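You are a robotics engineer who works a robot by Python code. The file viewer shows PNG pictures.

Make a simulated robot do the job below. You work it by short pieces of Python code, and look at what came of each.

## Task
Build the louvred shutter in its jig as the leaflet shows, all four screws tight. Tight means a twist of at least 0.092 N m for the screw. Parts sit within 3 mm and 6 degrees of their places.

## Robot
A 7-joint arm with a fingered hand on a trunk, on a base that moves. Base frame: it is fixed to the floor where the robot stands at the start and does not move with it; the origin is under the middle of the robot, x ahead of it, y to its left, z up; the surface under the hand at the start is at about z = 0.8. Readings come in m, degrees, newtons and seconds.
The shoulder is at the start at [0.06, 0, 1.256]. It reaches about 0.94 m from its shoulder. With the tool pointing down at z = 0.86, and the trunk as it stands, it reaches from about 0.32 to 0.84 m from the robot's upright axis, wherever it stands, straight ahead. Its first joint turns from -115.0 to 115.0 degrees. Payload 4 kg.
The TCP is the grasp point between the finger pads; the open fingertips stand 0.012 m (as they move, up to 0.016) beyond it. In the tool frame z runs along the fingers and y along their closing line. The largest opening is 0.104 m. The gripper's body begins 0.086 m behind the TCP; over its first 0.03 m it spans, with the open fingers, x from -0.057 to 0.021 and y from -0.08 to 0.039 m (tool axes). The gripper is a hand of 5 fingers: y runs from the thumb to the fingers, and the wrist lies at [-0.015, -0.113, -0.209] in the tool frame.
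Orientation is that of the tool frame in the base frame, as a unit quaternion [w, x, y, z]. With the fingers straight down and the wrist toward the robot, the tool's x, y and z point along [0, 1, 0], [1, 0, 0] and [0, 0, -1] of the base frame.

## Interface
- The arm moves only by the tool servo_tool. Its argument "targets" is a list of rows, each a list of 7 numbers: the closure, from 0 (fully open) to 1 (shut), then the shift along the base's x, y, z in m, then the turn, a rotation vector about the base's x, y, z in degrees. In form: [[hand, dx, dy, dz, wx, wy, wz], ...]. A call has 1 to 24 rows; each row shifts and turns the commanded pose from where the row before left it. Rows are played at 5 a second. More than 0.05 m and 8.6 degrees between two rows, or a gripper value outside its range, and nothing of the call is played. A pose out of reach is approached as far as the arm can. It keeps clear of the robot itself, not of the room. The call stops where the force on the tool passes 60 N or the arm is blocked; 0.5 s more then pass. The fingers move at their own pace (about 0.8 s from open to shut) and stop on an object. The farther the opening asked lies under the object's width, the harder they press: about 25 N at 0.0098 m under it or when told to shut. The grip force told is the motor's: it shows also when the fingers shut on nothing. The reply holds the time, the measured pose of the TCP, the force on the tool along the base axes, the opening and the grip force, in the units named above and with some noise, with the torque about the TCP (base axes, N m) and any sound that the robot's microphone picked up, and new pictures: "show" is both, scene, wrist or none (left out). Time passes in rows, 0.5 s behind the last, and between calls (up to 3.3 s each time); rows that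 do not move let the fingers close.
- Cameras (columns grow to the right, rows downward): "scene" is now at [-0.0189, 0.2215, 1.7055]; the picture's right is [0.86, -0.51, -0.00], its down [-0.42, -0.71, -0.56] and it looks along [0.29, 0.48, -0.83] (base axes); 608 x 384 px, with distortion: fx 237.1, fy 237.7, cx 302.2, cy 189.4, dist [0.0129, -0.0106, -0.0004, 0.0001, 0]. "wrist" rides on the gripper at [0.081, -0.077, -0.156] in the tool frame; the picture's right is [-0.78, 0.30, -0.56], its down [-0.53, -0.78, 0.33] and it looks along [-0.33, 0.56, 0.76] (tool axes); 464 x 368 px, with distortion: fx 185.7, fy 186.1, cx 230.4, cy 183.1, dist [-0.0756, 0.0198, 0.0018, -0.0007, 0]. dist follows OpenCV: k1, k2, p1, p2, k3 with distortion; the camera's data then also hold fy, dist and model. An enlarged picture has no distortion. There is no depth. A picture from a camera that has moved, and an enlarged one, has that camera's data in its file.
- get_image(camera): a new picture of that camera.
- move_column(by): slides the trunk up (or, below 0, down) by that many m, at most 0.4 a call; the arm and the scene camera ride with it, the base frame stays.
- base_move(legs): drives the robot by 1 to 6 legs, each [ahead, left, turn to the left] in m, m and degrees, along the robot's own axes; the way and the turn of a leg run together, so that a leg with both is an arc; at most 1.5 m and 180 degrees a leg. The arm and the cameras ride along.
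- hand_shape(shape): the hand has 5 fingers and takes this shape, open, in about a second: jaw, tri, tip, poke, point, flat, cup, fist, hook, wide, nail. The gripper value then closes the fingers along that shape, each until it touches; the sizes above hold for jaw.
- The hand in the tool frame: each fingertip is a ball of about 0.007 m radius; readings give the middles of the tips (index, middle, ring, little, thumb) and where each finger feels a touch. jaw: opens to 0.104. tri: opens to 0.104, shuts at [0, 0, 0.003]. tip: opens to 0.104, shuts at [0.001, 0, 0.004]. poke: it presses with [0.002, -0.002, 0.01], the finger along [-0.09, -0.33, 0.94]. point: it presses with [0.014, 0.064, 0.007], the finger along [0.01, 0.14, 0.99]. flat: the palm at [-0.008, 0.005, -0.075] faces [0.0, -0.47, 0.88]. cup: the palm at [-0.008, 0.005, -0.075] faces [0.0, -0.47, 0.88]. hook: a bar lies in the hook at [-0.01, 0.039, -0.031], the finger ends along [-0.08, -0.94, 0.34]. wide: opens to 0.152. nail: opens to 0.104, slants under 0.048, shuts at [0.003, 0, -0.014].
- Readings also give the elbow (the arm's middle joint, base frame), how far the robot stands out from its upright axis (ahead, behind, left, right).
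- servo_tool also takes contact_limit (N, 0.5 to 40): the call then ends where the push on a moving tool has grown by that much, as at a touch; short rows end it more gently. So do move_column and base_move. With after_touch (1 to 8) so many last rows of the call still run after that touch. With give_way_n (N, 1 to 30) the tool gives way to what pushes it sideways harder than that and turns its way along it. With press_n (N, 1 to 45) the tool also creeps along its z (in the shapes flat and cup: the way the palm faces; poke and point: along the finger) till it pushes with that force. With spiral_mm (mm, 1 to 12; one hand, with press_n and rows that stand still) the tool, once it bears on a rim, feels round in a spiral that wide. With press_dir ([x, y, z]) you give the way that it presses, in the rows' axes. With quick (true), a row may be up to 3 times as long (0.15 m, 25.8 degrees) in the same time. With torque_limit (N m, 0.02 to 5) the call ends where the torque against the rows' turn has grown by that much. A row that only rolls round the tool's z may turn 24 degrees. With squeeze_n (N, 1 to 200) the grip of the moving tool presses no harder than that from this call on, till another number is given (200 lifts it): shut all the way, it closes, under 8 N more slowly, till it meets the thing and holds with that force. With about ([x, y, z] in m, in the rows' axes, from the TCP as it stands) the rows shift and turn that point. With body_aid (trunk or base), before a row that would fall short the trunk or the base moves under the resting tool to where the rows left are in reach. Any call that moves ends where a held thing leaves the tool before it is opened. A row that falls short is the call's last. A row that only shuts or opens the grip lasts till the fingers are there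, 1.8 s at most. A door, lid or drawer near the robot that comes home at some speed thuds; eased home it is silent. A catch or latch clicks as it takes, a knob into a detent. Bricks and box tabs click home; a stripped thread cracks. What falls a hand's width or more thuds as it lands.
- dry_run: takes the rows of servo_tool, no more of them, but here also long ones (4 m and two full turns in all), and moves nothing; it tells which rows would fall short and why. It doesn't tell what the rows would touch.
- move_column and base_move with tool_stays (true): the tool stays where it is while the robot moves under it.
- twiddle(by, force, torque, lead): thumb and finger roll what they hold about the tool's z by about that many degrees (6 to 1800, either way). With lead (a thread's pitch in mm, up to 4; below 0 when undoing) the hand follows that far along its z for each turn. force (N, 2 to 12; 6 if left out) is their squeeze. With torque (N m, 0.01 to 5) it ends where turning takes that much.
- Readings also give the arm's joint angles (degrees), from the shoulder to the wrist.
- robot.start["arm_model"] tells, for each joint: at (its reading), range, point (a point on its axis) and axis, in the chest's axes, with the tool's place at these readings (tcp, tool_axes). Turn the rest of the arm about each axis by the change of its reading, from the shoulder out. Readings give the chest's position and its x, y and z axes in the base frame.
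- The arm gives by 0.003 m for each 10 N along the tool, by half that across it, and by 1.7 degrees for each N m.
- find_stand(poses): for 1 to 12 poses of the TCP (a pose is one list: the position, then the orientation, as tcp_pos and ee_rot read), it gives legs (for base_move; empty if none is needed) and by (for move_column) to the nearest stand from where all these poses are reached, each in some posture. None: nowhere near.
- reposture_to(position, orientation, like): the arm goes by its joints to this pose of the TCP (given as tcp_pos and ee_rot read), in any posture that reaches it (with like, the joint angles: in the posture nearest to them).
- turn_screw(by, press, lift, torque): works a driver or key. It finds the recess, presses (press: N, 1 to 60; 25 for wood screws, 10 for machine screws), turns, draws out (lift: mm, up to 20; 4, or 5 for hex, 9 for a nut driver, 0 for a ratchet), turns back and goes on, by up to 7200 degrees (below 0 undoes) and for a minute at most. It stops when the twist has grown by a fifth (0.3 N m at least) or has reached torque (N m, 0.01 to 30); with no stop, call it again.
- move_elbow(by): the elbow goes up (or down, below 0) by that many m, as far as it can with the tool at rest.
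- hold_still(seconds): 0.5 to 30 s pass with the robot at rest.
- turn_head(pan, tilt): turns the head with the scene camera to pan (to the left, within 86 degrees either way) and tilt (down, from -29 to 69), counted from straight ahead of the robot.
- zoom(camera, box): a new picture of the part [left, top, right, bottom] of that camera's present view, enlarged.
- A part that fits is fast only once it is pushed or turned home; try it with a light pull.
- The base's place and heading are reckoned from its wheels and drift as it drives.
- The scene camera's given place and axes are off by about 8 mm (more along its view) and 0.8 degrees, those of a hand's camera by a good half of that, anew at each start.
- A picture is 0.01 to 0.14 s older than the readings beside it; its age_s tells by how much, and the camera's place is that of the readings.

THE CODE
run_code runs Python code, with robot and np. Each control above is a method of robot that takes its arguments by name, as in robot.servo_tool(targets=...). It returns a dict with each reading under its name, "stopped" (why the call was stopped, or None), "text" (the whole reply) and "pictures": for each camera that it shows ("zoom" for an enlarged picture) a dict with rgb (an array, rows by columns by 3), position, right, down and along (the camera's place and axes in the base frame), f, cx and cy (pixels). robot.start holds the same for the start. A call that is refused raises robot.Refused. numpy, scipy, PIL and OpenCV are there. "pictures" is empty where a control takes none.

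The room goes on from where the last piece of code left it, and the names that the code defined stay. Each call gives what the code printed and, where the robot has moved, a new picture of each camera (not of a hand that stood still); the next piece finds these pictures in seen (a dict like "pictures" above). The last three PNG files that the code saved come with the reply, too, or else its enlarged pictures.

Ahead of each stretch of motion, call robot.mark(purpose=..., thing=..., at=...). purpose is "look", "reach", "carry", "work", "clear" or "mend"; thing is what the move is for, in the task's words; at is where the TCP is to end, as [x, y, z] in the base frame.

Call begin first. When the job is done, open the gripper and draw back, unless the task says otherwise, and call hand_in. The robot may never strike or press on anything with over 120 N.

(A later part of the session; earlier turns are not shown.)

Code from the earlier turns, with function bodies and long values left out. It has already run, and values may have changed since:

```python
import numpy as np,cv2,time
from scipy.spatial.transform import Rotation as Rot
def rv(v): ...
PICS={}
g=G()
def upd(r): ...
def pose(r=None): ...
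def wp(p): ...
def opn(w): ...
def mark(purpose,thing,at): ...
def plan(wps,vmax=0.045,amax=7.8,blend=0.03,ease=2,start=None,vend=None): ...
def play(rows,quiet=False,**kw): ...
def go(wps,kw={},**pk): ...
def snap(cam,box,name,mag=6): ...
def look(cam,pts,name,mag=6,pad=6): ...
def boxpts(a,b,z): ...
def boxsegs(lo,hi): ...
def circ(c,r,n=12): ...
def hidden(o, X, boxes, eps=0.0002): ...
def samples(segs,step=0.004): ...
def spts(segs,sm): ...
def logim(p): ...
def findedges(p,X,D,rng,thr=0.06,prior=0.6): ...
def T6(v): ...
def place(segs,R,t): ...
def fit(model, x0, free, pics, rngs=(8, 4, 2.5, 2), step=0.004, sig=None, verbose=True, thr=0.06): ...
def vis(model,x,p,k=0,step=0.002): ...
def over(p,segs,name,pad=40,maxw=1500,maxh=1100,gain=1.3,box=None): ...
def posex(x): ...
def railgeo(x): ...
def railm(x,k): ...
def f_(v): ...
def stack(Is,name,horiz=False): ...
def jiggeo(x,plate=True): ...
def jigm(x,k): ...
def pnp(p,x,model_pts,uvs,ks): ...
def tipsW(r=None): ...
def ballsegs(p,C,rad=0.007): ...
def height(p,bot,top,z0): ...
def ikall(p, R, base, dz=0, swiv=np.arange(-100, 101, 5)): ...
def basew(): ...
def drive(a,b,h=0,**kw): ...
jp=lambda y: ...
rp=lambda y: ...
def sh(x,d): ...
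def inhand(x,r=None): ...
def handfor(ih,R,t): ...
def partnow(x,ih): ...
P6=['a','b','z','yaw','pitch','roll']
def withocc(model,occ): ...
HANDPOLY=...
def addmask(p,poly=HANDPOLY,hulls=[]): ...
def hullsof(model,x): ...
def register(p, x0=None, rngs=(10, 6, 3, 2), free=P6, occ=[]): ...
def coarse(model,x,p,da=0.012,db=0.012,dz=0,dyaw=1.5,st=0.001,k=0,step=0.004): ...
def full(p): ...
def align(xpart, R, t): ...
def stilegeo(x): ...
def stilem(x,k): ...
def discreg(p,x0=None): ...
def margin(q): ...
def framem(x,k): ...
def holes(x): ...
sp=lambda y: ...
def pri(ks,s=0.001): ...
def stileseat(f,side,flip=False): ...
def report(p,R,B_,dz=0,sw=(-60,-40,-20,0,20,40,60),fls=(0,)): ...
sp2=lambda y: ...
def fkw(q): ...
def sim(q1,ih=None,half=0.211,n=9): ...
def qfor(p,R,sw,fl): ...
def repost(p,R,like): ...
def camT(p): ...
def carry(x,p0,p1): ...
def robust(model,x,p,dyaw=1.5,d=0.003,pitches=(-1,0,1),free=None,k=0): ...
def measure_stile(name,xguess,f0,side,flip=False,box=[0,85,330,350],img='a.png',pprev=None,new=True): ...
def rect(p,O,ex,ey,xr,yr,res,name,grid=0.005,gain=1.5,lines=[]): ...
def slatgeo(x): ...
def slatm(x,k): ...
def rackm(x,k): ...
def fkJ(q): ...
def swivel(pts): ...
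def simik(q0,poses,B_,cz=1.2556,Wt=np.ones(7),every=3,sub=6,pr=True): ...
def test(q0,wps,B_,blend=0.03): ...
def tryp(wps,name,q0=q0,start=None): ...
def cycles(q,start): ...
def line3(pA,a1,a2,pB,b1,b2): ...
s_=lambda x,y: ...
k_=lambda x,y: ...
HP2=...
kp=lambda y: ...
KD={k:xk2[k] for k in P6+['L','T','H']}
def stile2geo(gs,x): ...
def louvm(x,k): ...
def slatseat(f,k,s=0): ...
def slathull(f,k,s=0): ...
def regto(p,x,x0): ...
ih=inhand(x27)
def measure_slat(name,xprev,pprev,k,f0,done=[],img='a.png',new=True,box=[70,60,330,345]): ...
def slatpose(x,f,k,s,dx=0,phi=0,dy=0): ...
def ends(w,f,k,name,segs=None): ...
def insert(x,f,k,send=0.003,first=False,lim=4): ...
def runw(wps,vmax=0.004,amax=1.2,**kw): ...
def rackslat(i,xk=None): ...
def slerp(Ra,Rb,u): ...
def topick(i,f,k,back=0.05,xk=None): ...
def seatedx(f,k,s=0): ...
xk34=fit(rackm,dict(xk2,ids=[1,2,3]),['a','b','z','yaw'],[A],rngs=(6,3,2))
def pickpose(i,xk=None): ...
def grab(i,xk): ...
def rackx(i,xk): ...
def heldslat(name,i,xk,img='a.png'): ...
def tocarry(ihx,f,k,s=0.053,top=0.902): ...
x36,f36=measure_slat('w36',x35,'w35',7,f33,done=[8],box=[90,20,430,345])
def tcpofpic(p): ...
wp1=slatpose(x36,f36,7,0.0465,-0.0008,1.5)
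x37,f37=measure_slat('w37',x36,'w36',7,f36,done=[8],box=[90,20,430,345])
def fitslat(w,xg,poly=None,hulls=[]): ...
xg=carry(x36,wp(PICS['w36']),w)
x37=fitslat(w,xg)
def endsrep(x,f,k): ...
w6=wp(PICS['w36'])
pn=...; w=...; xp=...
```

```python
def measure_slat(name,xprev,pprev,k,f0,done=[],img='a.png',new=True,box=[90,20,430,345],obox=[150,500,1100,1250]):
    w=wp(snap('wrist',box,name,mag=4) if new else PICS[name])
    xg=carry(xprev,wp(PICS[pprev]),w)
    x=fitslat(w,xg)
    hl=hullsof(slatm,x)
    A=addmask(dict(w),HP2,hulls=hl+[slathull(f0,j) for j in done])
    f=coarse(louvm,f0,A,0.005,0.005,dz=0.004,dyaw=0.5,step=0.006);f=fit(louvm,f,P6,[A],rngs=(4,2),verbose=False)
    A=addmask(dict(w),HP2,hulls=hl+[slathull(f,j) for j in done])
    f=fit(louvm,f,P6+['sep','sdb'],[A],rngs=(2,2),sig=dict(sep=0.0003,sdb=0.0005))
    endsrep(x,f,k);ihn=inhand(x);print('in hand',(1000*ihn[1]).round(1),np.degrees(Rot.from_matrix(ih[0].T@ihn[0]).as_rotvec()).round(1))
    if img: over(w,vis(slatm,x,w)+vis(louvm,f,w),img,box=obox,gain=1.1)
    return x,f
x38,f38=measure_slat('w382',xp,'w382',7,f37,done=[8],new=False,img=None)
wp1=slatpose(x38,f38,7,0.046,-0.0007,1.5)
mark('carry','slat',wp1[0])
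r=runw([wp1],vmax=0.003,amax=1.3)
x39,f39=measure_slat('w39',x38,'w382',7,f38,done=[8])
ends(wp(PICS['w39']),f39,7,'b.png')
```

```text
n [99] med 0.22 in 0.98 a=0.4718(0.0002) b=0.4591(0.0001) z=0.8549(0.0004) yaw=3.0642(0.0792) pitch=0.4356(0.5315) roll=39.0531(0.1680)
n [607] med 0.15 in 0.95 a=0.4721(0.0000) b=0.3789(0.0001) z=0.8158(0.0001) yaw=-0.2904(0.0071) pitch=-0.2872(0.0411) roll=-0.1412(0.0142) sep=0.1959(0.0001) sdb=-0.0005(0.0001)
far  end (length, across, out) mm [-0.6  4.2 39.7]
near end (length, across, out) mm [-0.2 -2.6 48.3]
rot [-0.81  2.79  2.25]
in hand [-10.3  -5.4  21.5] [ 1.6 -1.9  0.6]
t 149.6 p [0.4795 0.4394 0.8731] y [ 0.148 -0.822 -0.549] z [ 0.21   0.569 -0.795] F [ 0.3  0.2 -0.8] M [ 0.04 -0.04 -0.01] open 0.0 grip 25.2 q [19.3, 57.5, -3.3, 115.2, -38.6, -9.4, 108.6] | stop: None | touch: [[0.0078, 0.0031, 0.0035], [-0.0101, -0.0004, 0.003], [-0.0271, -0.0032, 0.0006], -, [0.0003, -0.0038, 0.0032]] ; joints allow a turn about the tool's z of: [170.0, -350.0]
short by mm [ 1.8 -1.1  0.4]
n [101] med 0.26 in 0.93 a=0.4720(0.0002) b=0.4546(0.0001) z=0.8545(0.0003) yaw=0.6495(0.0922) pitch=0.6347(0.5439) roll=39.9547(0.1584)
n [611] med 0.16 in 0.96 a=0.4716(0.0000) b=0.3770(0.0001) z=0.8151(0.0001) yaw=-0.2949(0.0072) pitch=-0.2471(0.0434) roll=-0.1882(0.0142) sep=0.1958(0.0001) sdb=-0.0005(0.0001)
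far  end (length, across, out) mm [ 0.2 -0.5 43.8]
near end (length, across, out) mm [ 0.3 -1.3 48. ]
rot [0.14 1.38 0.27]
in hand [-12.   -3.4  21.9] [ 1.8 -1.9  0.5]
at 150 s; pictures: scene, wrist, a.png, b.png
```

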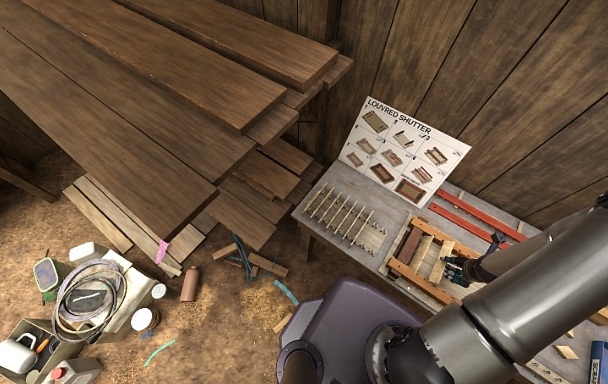

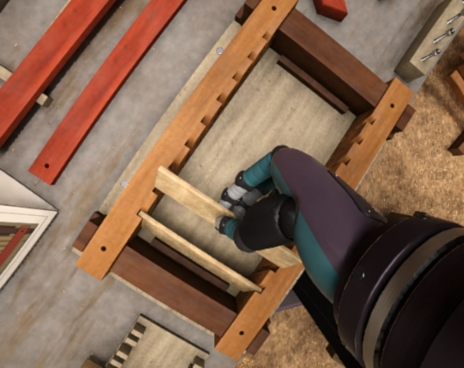

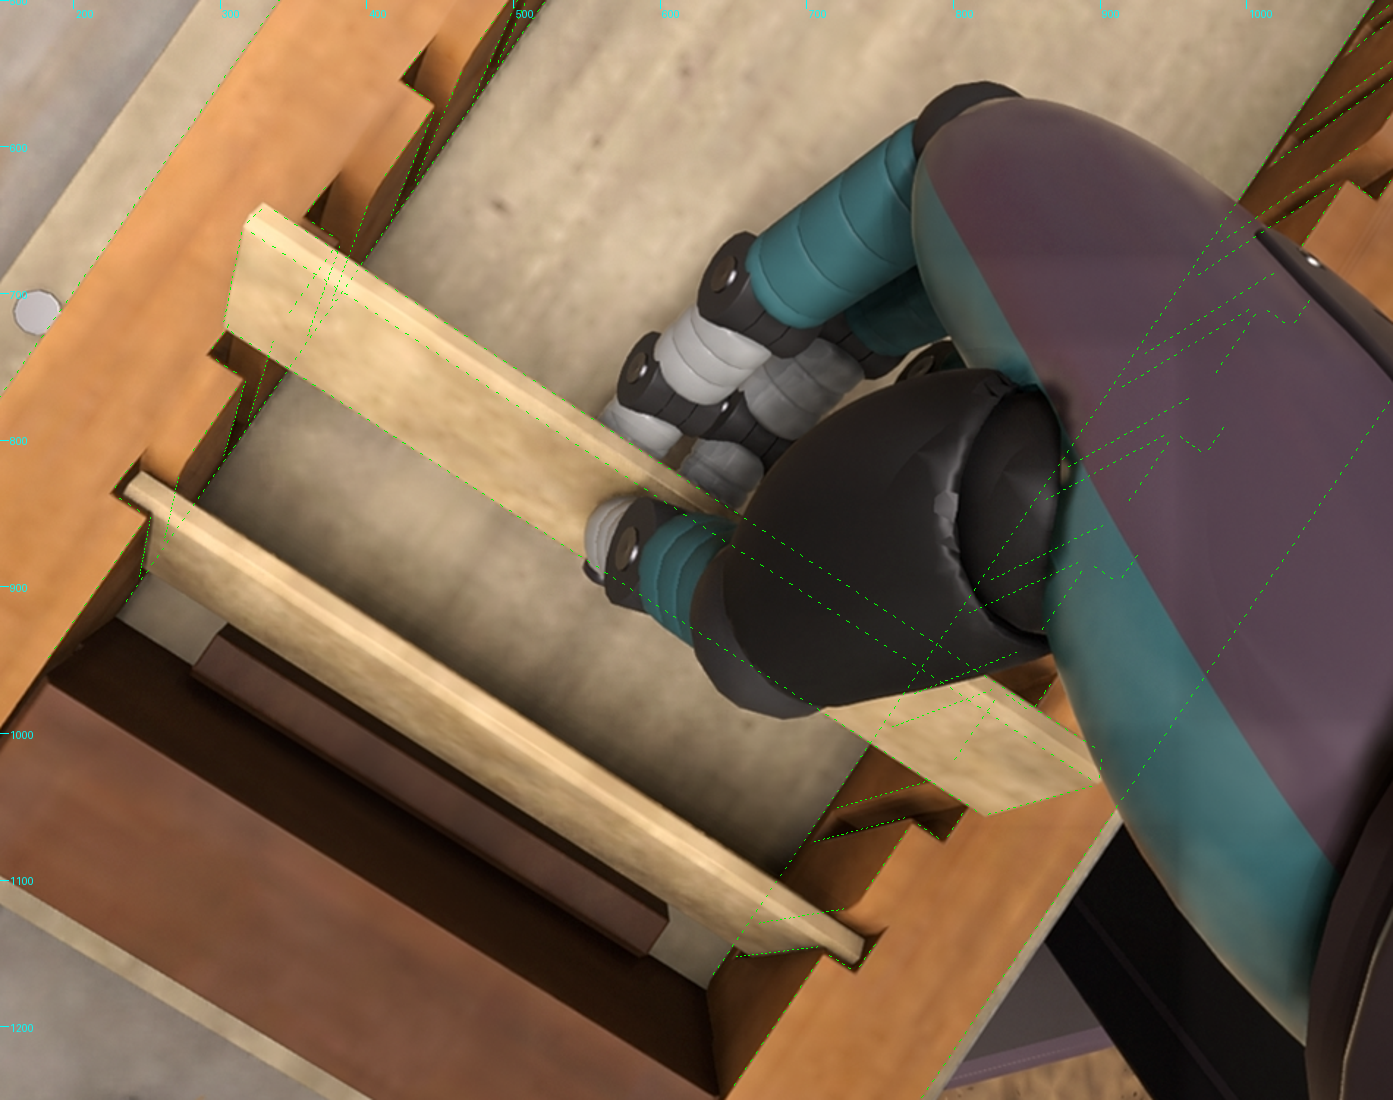

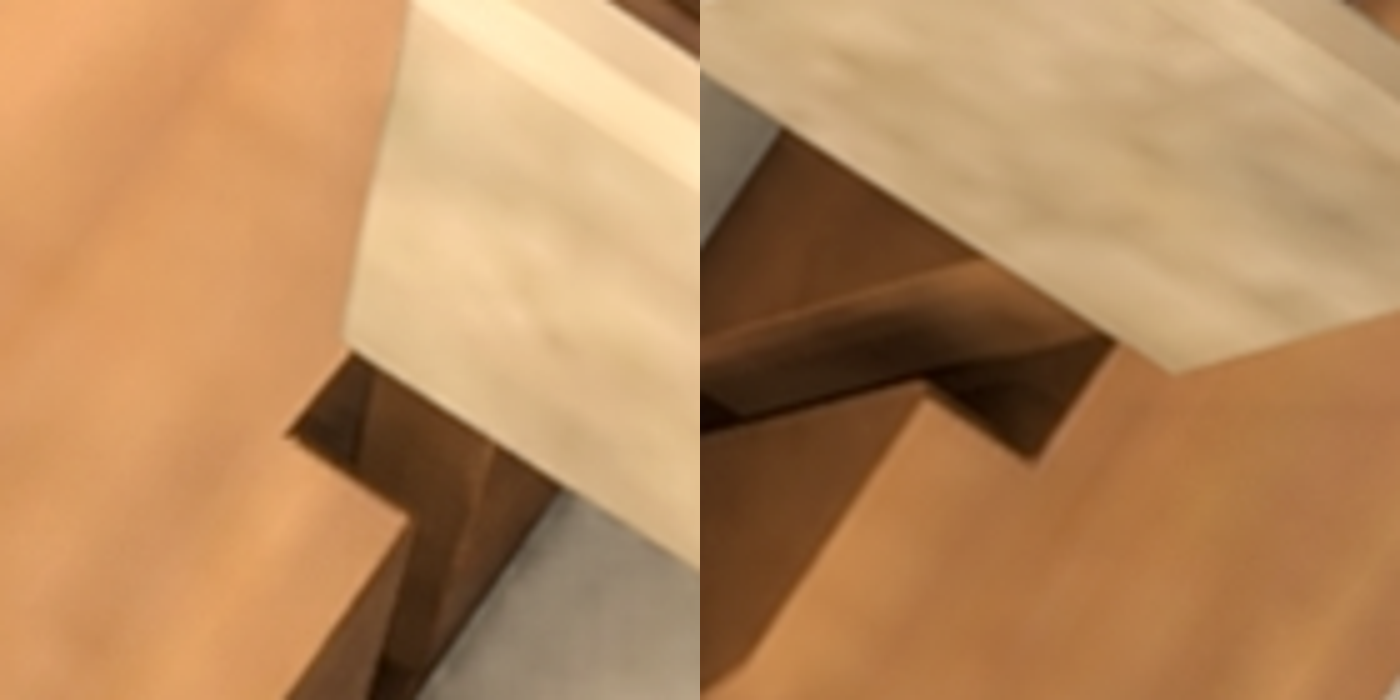

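```python
def insert(x,f,k,send=0.003,lim=6,W_=None):
    W_=W_ or [(0.0425,-0.0011,1.7),(0.0385,-0.0005,1.5),(0.032,-0.0003,0.0),(send,-0.0003,0.0)]
    wps=[slatpose(x,f,k,s,dx,phi) for s,dx,phi in W_]
    mark('work','slat',wps[-1][0])
    p0,R0=pose();rows=[];st=(p0,R0)
    for i,wpt in enumerate(wps):
        rows+=plan([wpt],start=st,vmax=0.004 if i<len(wps)-1 else 0.005,amax=1.2,ease=0);st=wpt
    r=play(rows,contact_limit=lim);Rs,ts=slatseat(f,k)
    print('short by mm (slat axes)',(1000*Rs.T@(pose()[0]-wps[-1][0])).round(1),'F',(Rs.T@g.Rw@np.array(r['ft_force'])).round(1));return r
r=insert(x39,f39,7)
x40,f40=measure_slat('w40',x39,'w39',7,f39,done=[8])
ends(wp(PICS['w40']),f40,7,'b.png')
```

```text
t 152.2 p [0.4774 0.4675 0.8406] y [ 0.139 -0.826 -0.547] z [ 0.231  0.564 -0.793] F [ 1.4 -1.5  1. ] M [ 0.01  0.04 -0.03] open 0.0003 grip 25.4 q [9.9, 63.5, -8.0, 114.8, -29.8, -16.1, 108.8] | stop: None | touch: [[0.0083, 0.0045, 0.0039], [-0.0105, 0.0019, 0.0043], [-0.026, -0.0023, -0.0003], -, [-0.0002, -0.0042, 0.0022]] ; joints allow a turn about the tool's z of: [170.0, -360.0]
short by mm (slat axes) [-1.4 -0.2 -0.2] F [ 1.4 -0.5  1.7]
n [89] med 0.22 in 0.97 a=0.4750(0.0002) b=0.4827(0.0001) z=0.8234(0.0004) yaw=0.8316(0.0807) pitch=1.1295(0.4757) roll=38.9913(0.1629)
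n [555] med 0.17 in 0.95 a=0.4729(0.0000) b=0.3775(0.0001) z=0.8148(0.0001) yaw=-0.3374(0.0078) pitch=-0.2606(0.0375) roll=-0.2030(0.0144) sep=0.1962(0.0001) sdb=-0.0007(0.0001)
far  end (length, across, out) mm [1.4 0.8 1.6]
near end (length, across, out) mm [1.5 0.3 7.7]
rot [-0.82  1.96  0.2 ]
in hand [-7.2 -3.5 21.6] [ 0.8 -0.2  0.7]
at 152 s; pictures: scene, wrist, a.png, b.png
```

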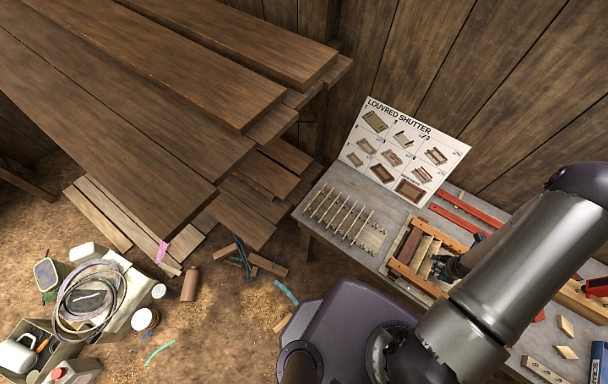

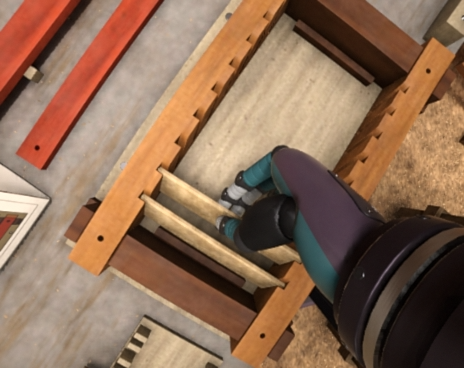

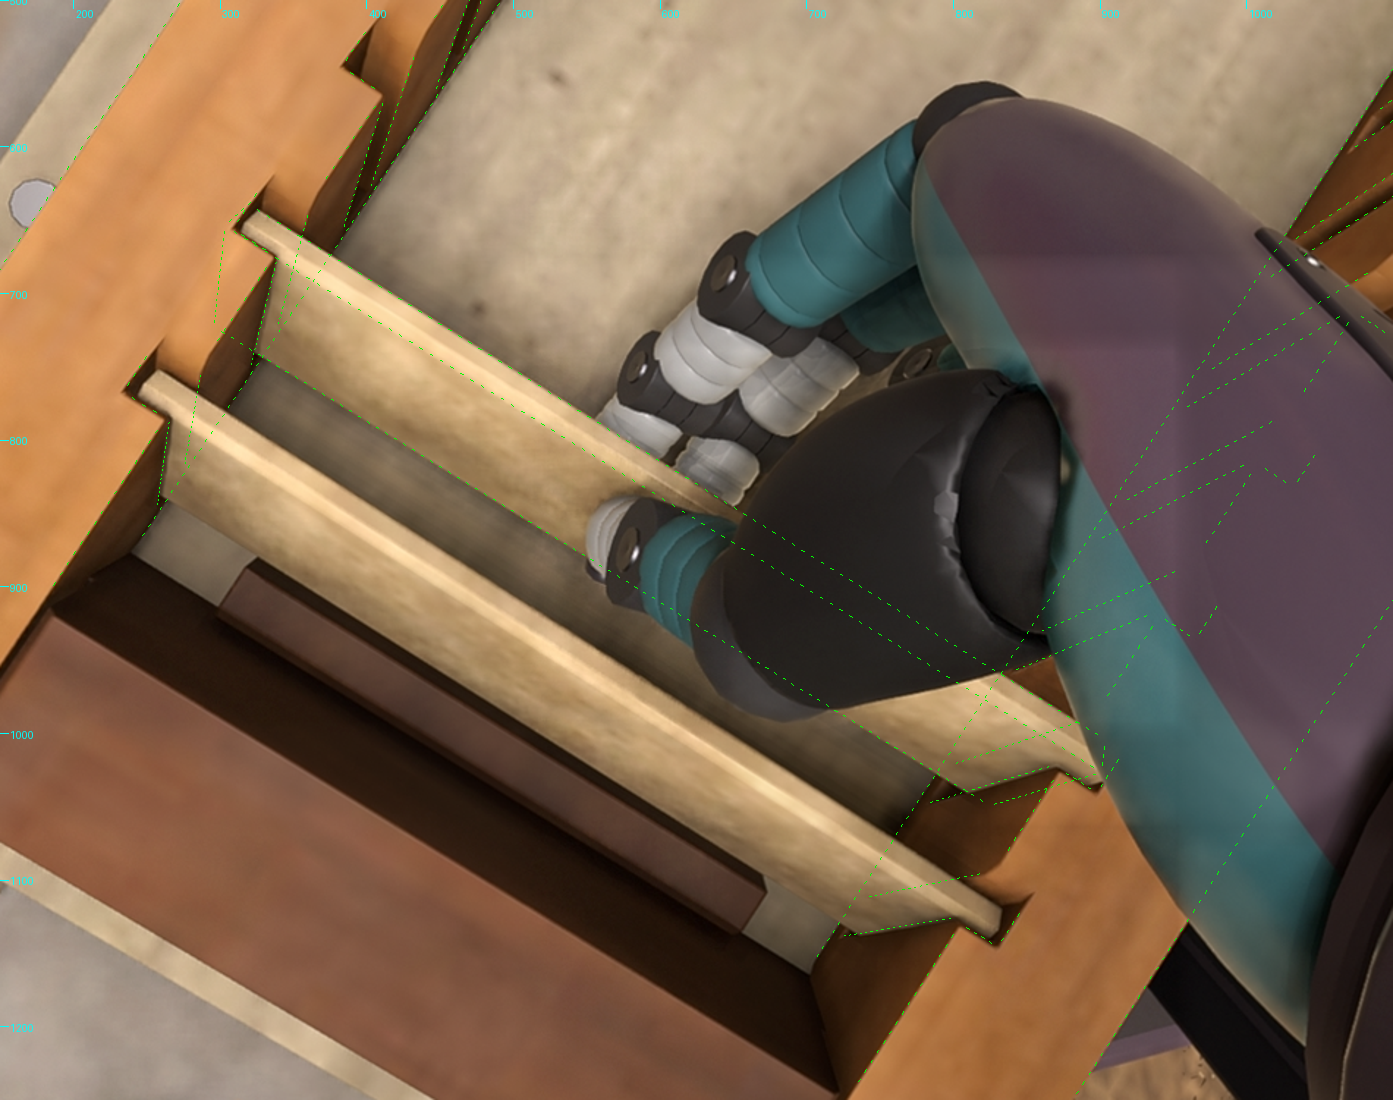

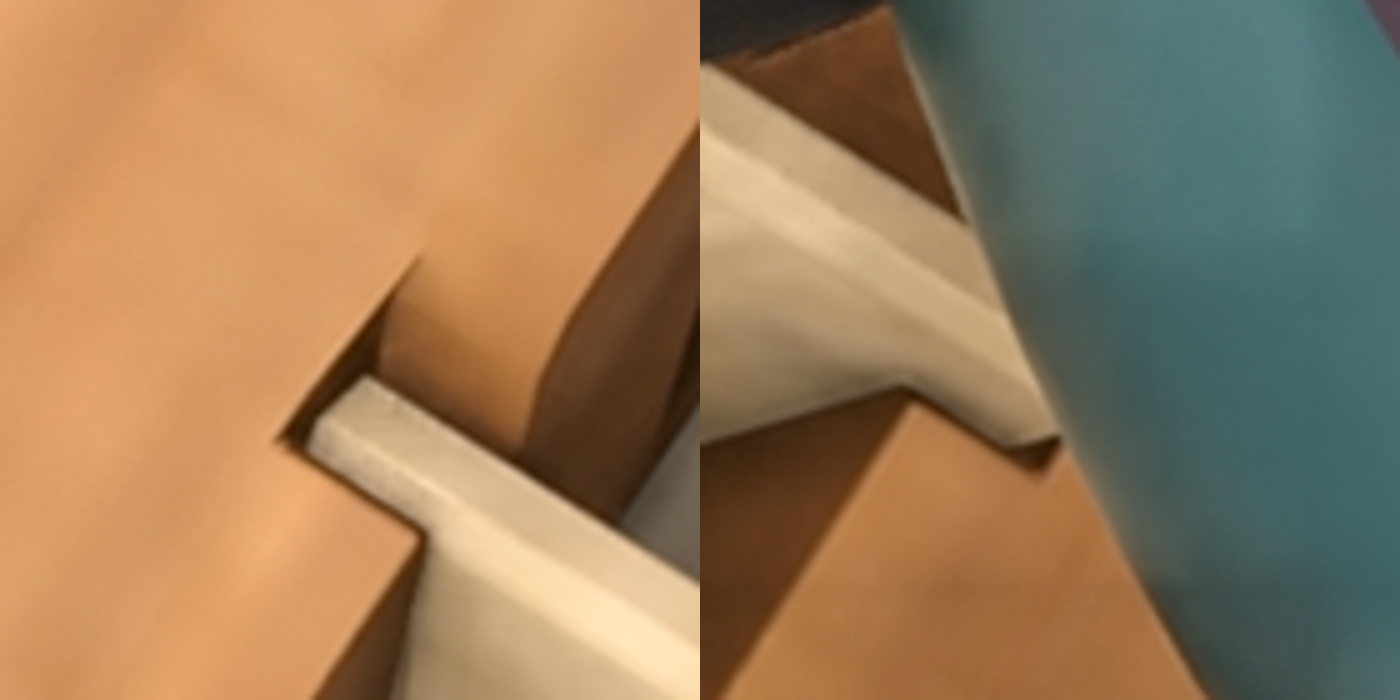

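```python
def release(name,f,k,done,o=0.018,img='a.png'):
    mark('clear','slat',pose()[0])
    r=play([[opn(o),0,0,0,0,0,0]])
    w=wp(snap('wrist',[90,20,430,345],name,mag=4))
    A=addmask(dict(w),HANDPOLY,hulls=[slathull(f,j) for j in done+[k]])
    f=coarse(louvm,f,A,0.004,0.004,dz=0.003,dyaw=0.5,step=0.006);f=fit(louvm,f,P6,[A],rngs=(4,2,2))
    A=addmask(dict(w),HANDPOLY)
    best=None
    x=fit(slatm,seatedx(f,k,0.001),['a','b','z','pitch','yaw'],[A],rngs=(6,3,2))
    endsrep(x,f,k)
    if img: over(w,vis(slatm,seatedx(f,k),w),img,box=[150,500,1100,1250],gain=1.1)
    return x,f
x41,f41=release('w41',f40,7,[8])
```

```text
t 153.3 p [0.4772 0.4687 0.8394] y [ 0.141 -0.824 -0.548] z [ 0.23   0.566 -0.792] F [-0.9  0.1 -0.3] M [ 0.02  0.01 -0.01] open 0.0201 grip 0.1 q [9.8, 63.5, -8.0, 114.9, -29.7, -16.2, 108.8] | stop: None | mean force: [1.16, -0.56, 0.01] ; joints allow a turn about the tool's z of: [170.0, -360.0]
n [548] med 0.16 in 0.93 a=0.4725(0.0000) b=0.3789(0.0000) z=0.8151(0.0000) yaw=-0.3668(0.0075) pitch=-0.2468(0.0325) roll=-0.1825(0.0136)
n [88] med 0.37 in 0.97 a=0.4736(0.0002) b=0.4863(0.0001) z=0.8206(0.0004) pitch=-2.6183(0.3970) yaw=-0.9714(0.0810)
far  end (length, across, out) mm [0.4 2.1 3.9]
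near end (length, across, out) mm [ 0.5 -1.7 -2.4]
rot [-0.01 -2.06  1.23]
at 153 s; pictures: scene, wrist, a.png
```

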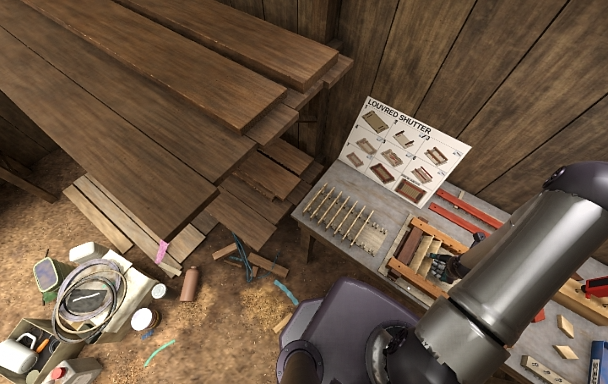

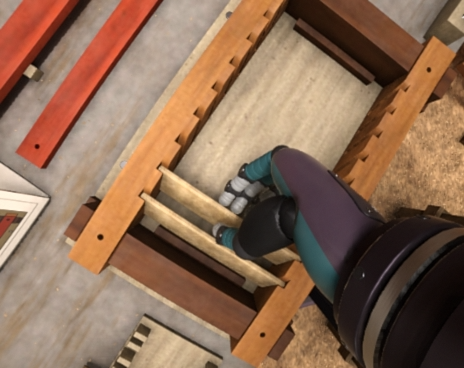

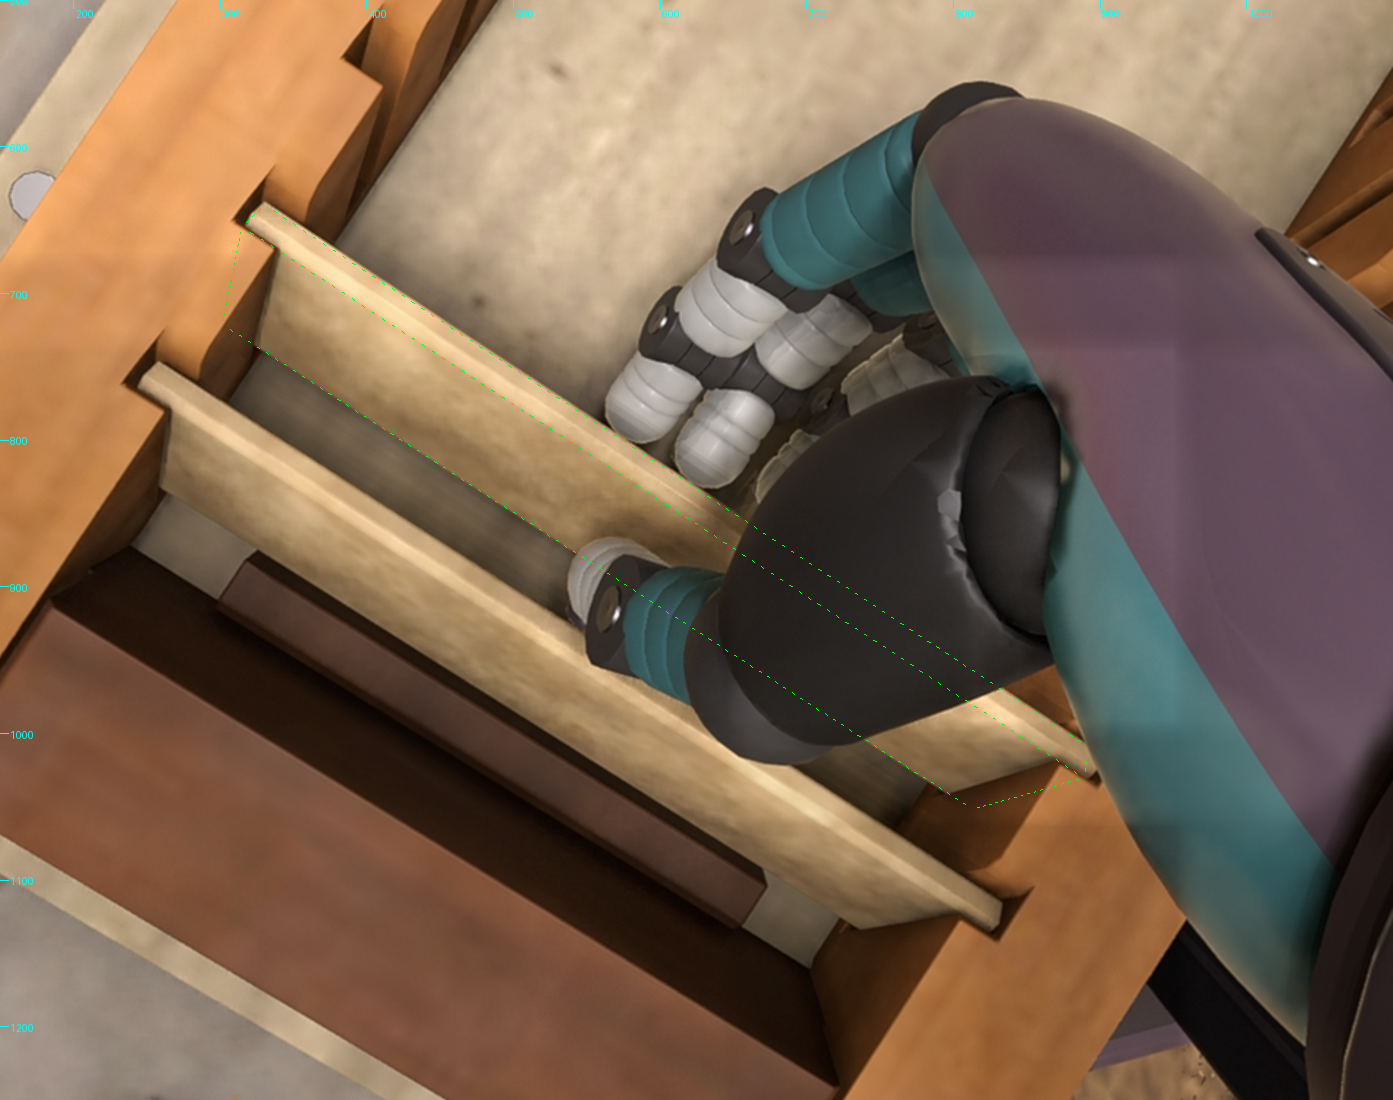

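```python
def ingroove(w,f,k,poly=HANDPOLY,hulls=[],s0=0.001):
    def mod(x,kk):
        Rs,ts=slatseat(f,k,x['s']);R=Rs@rv([0,x['phi'],0]);t=ts+Rs[:,0]*x['dx']+Rs[:,1]*x['dy']
        y,pi,ro=Rot.from_matrix(R).as_euler('ZYX',degrees=True)
        return slatm(dict(KD,a=t[0],b=t[1],z=t[2],yaw=y,pitch=pi,roll=ro),kk)
    A=addmask(dict(w),poly,hulls=hulls)
    x=fit(mod,dict(s=s0,phi=0,dx=0.0004,dy=-0.0003),['s','phi'],[A],rngs=(6,3,2),verbose=False)
    print('groove',k,'far/near out mm',round(1000*(x['s']-0.0878*np.radians(x['phi'])),1),round(1000*(x['s']+0.0878*np.radians(x['phi'])),1));return x
try: ingroove(wp(PICS['w41']),f41,7)
except Exception as e: print('err',e)
def fitrack(name,i,xk,img='a.png'):
    w=wp(snap('wrist',[90,20,430,345],name,mag=4));A=addmask(dict(w),HANDPOLY)
    x0=dict(xk,ids=list(range(i,min(i+3,9))))
    x=coarse(rackm,x0,A,0.005,0.005,dz=0.003,dyaw=0.5,step=0.006)
    x=fit(rackm,x,['a','b','z','yaw'],[A],rngs=(4,3,2))
    if img: over(w,vis(rackm,x,w),img,box=[0,500,1000,1400],gain=1.2)
    return x
def nextslat(i,f,k,xk,tag):
    wps=topick(i,f,k,xk=xk)
    mark('reach','slat',pickpose(i,xk)[0])
    r=go(wps,blend=0.02)
    if r['stopped']: return None
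    xk=fitrack('wr%d'%i,i,xk)
    d=pickpose(i,xk)[0]-pose()[0];print('to pick mm',(1000*d).round(1))
    if abs(d[0])>0.008 or abs(d[1])>0.005: return xk,None
    if not grab(i,xk): return xk,None
    snap('wrist',[90,20,430,345],'wg%d'%i,mag=4)
    return xk,heldslat('wg%d'%i,i,xk,img='b.png')
xk,xh=nextslat(2,f41,7,xk34,'')
print(inhand(xh)[1])
```

```text
groove 7 far/near out mm -0.1 -0.0
t 156.8 p [0.4361 0.7295 0.855 ] y [ 0.146 -0.986  0.078] z [ 0.231 -0.042 -0.972] F [-0.8 -0.8 -0.2] M [-0.    0.01 -0.03] open 0.022 grip 0.0 q [-82.3, 80.7, -41.2, 98.6, 14.4, 37.0, 134.0] | stop: None | joints allow a turn about the tool's z of: [120.0, -80.0]
n [371] med 0.42 in 0.88 a=0.4327(0.0001) b=0.6562(0.0000) z=0.8079(0.0001) yaw=-0.3000(0.0150)
to pick mm [  1.    0.4 -20.5]
t 158.2 p [0.4378 0.7287 0.8335] y [ 0.154 -0.985  0.078] z [ 0.217 -0.043 -0.975] F [-0.  -0.3 -0.1] M [ 0.01 -0.   -0.05] open 0.022 grip 0.0 q [-81.1, 83.5, -40.0, 96.1, 14.8, 36.7, 134.1] | stop: None | joints allow a turn about the tool's z of: [120.0, -80.0]
t 159.6 p [0.4381 0.73   0.8328] y [ 0.155 -0.985  0.076] z [ 0.215 -0.041 -0.976] F [-0.3  0.9 -0.8] M [-0.   -0.01 -0.06] open 0.0005 grip 25.2 q [-81.1, 83.4, -39.9, 96.1, 14.8, 36.7, 134.1] | stop: None | mean force: [-0.25, 0.06, 0.23] ; touch: [[0.013, 0.0049, 0.0043], [-0.0089, 0.0005, 0.0027], [-0.0271, -0.0023, -0.0003], -, [0.0034, -0.0024, 0.0037]] ; joints allow a turn about the tool's z of: [120.0, -80.0]
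touch [[0.013, 0.0049, 0.0043], [-0.0089, 0.0005, 0.0027], [-0.0271, -0.0023, -0.0003], None, [0.0034, -0.0024, 0.0037]]
n [92] med 0.3 in 0.96 a=0.4350(0.0001) b=0.7307(0.0001) z=0.8113(0.0002) yaw=0.0446(0.2004) pitch=-0.5243(0.3676) roll=1.1502(0.1699)
[-0.0073 -0.0028  0.0203]
at 160 s; pictures: scene, wrist, a.png, b.png
```

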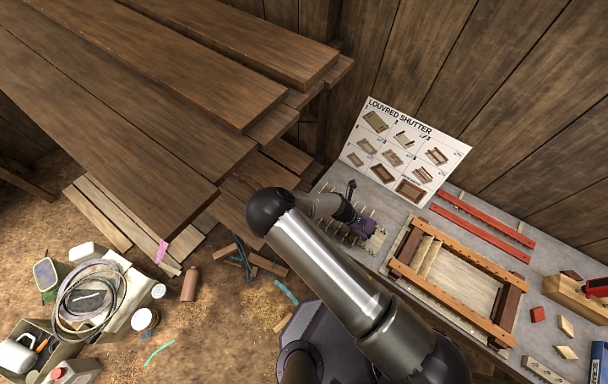

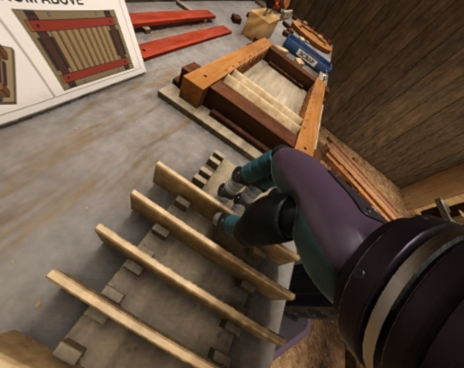

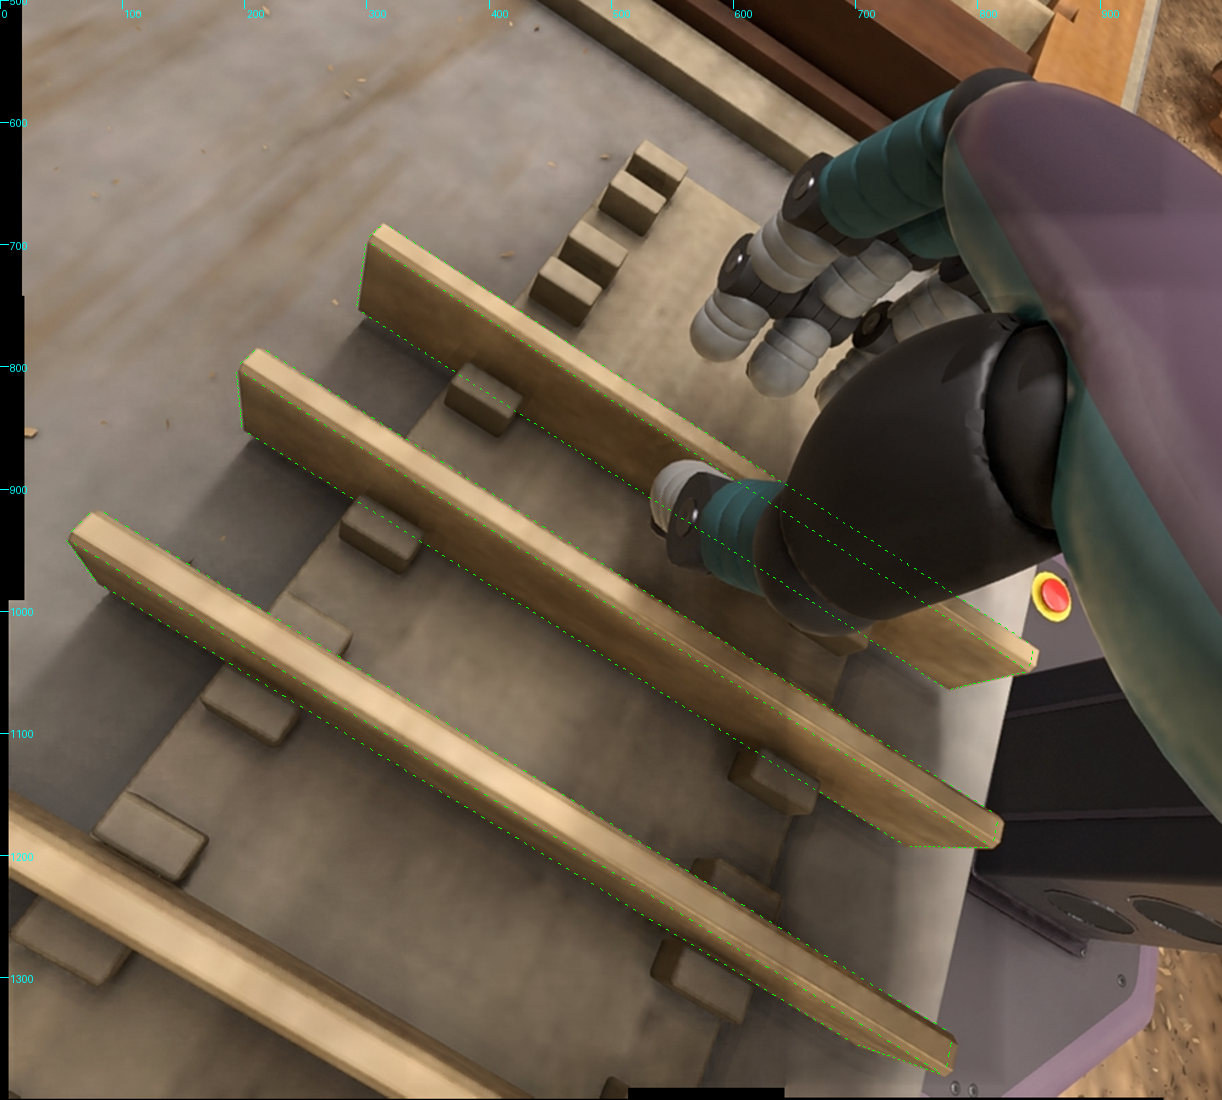

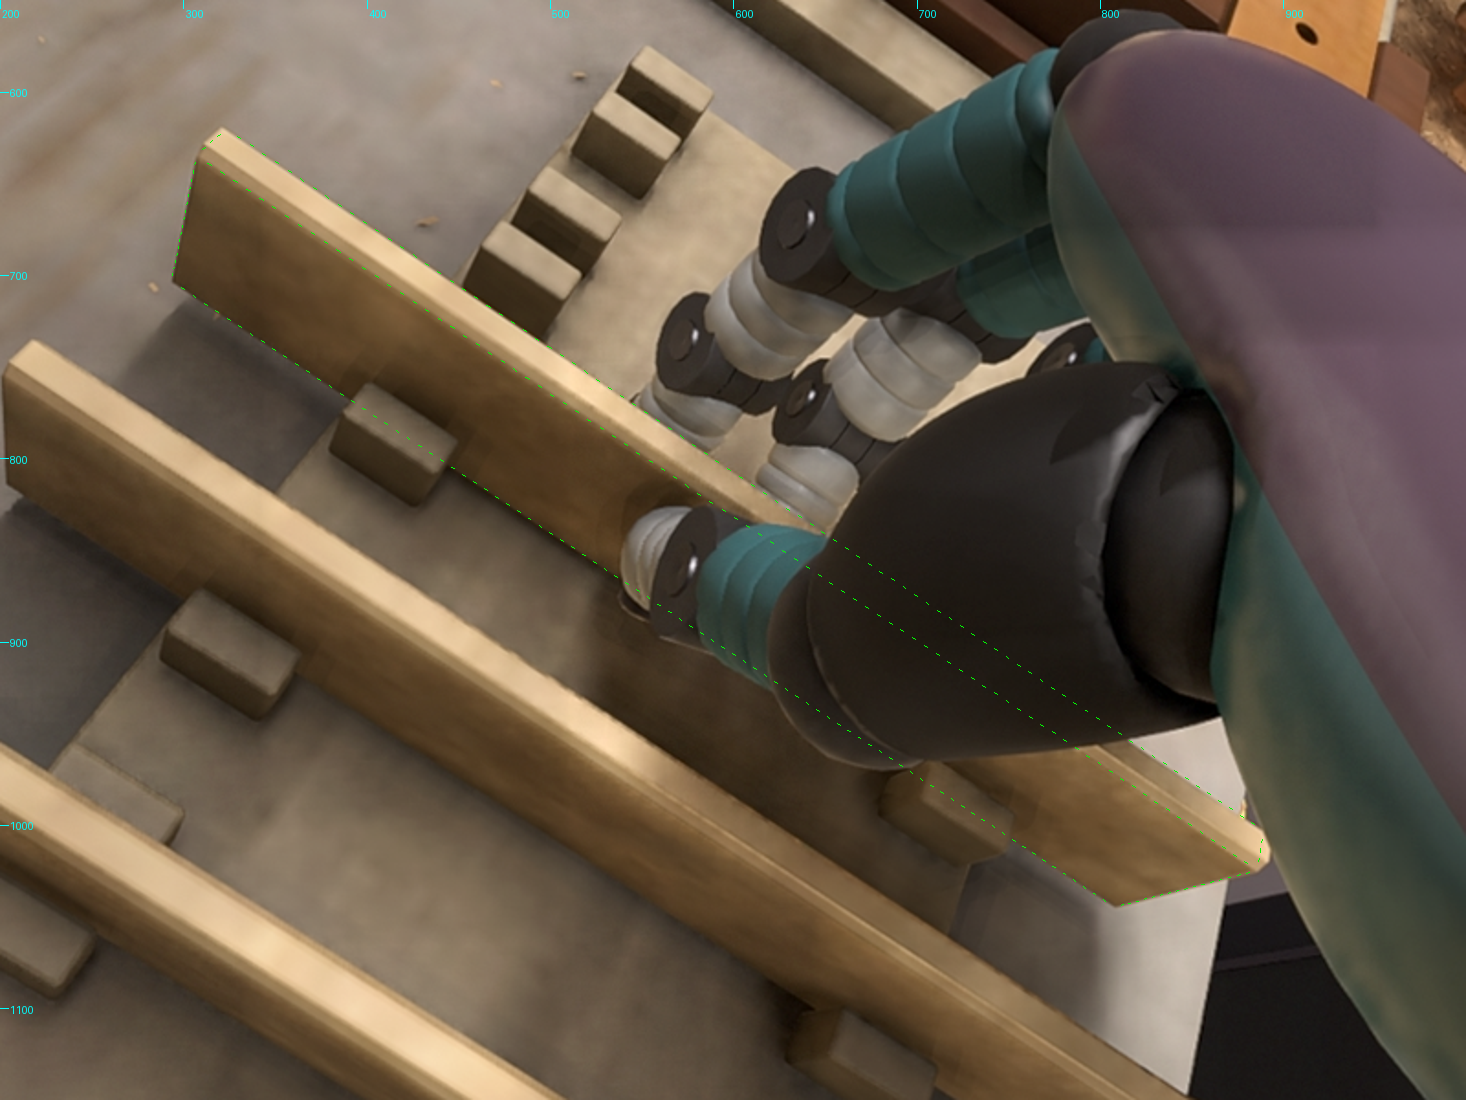

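```python
def carryslat(i,k,xh,f,s=0.052):
    wps=tocarry(inhand(xh),f,k,s=s)
    mark('carry','slat',wps[-1][0])
    r=go(wps,blend=0.014)
    return measure_slat('wa%d'%i,xh,'wg%d'%i,k,f,done=list(range(k+1,9)))
xa,fa=carryslat(2,6,xh,f41)
```

```text
t 163.4 p [0.4747 0.4057 0.8781] y [ 0.149 -0.821 -0.552] z [ 0.217  0.571 -0.792] F [-0.4  0.3  0.5] M [ 0.01 -0.   -0.02] open 0.0 grip 24.9 q [22.9, 56.5, -5.5, 114.2, -58.8, -10.7, 124.8] | stop: None | touch: [[0.0059, 0.0068, 0.0031], [-0.0095, 0.0023, 0.0037], [-0.0256, -0.0011, -0.0012], -, [-0.0011, -0.0018, 0.003]] ; joints allow a turn about the tool's z of: [170.0, -340.0]
n [86] med 0.22 in 0.99 a=0.4713(0.0002) b=0.4185(0.0001) z=0.8597(0.0004) yaw=-2.1645(0.0847) pitch=3.4356(0.5701) roll=37.3968(0.1566)
n [533] med 0.15 in 0.96 a=0.4731(0.0000) b=0.3773(0.0001) z=0.8151(0.0001) yaw=-0.3114(0.0075) pitch=-0.3549(0.0433) roll=-0.2528(0.0159) sep=0.1961(0.0001) sdb=-0.0009(0.0001)
far  end (length, across, out) mm [-1.9 -6.6 49.8]
near end (length, across, out) mm [-1.4  4.5 55.7]
rot [-2.31  1.99 -3.58]
in hand [-8.2 -0.9 21.1] [-0.8 -1.1 -3.5]
at 163 s; pictures: scene, wrist, a.png
```

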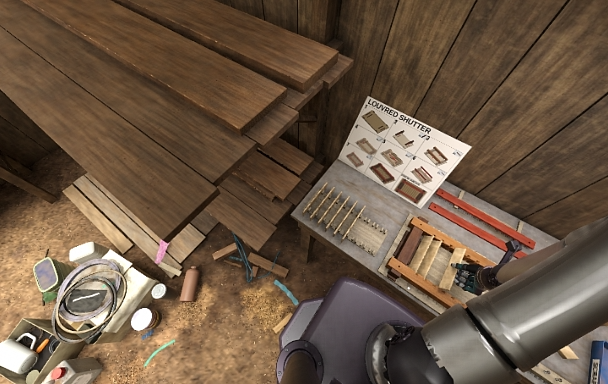

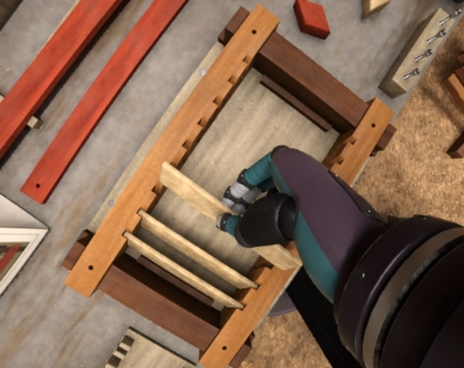

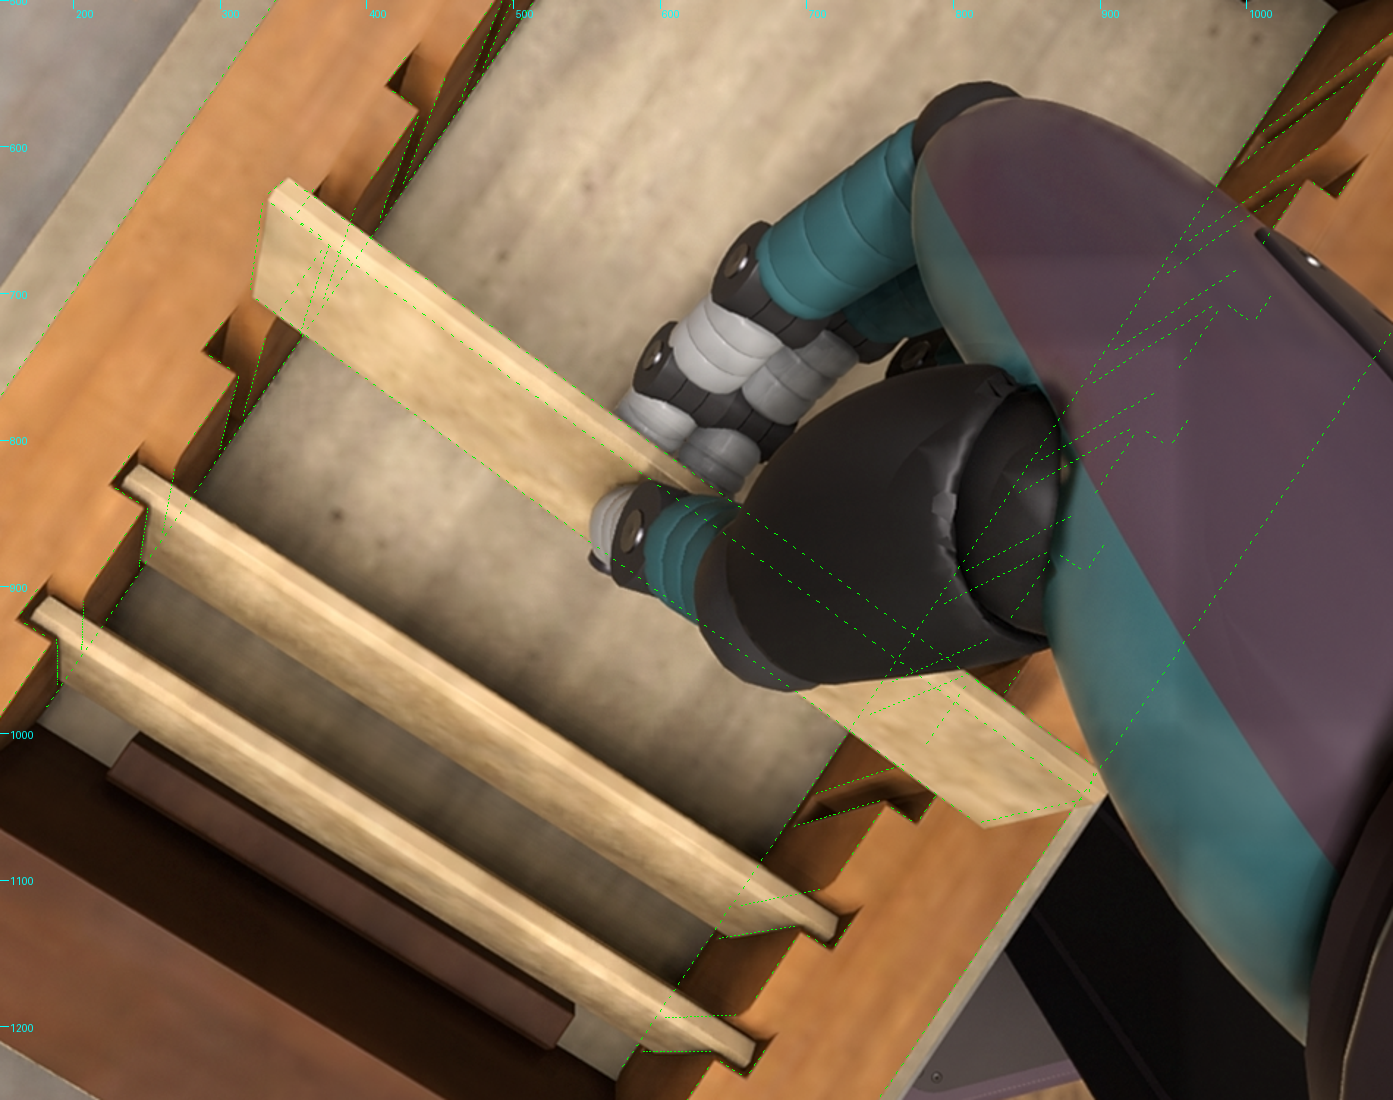

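```python
def square(i,k,x,f,prev,name,s=0.0465,dx=-0.0006,phi=1.3):
    wp1=slatpose(x,f,k,s,dx,phi)
    mark('carry','slat',wp1[0])
    r=runw([wp1],vmax=0.004,amax=1.6)
    x,f=measure_slat(name,x,prev,k,f,done=list(range(k+1,9)))
    ends(wp(PICS[name]),f,k,'b.png');return x,f
xb,fb=square(2,6,xa,fa,'wa2','wb2')
```

```text
t 164.6 p [0.476  0.4094 0.8724] y [ 0.204 -0.791 -0.577] z [ 0.23   0.611 -0.757] F [-0.  -0.5  0.7] M [-0.01  0.    0.  ] open 0.0 grip 24.6 q [23.4, 58.6, -6.6, 113.8, -59.8, -16.3, 123.4] | stop: None | touch: [[0.0051, 0.0064, 0.0025], [-0.0084, 0.0031, 0.0024], [-0.0261, -0.001, -0.0008], -, [-0.0014, -0.0024, 0.0021]] ; joints allow a turn about the tool's z of: [170.0, -340.0]
short by mm [ 0.5 -0.5 -1.3]
n [99] med 0.21 in 0.97 a=0.4703(0.0002) b=0.4251(0.0001) z=0.8550(0.0003) yaw=0.1540(0.0938) pitch=0.1631(0.4965) roll=40.4766(0.1338)
n [554] med 0.15 in 0.96 a=0.4712(0.0000) b=0.3787(0.0001) z=0.8152(0.0001) yaw=-0.3509(0.0072) pitch=-0.2779(0.0395) roll=-0.1781(0.0148) sep=0.1961(0.0001) sdb=-0.0009(0.0001)
far  end (length, across, out) mm [-0.9  0.4 44.3]
near end (length, across, out) mm [-0.8 -0.6 46.9]
rot [0.65 0.85 0.33]
in hand [-10.5  -3.6  21.4] [-0.2 -1.6 -3. ]
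at 165 s; pictures: scene, wrist, a.png, b.png
```

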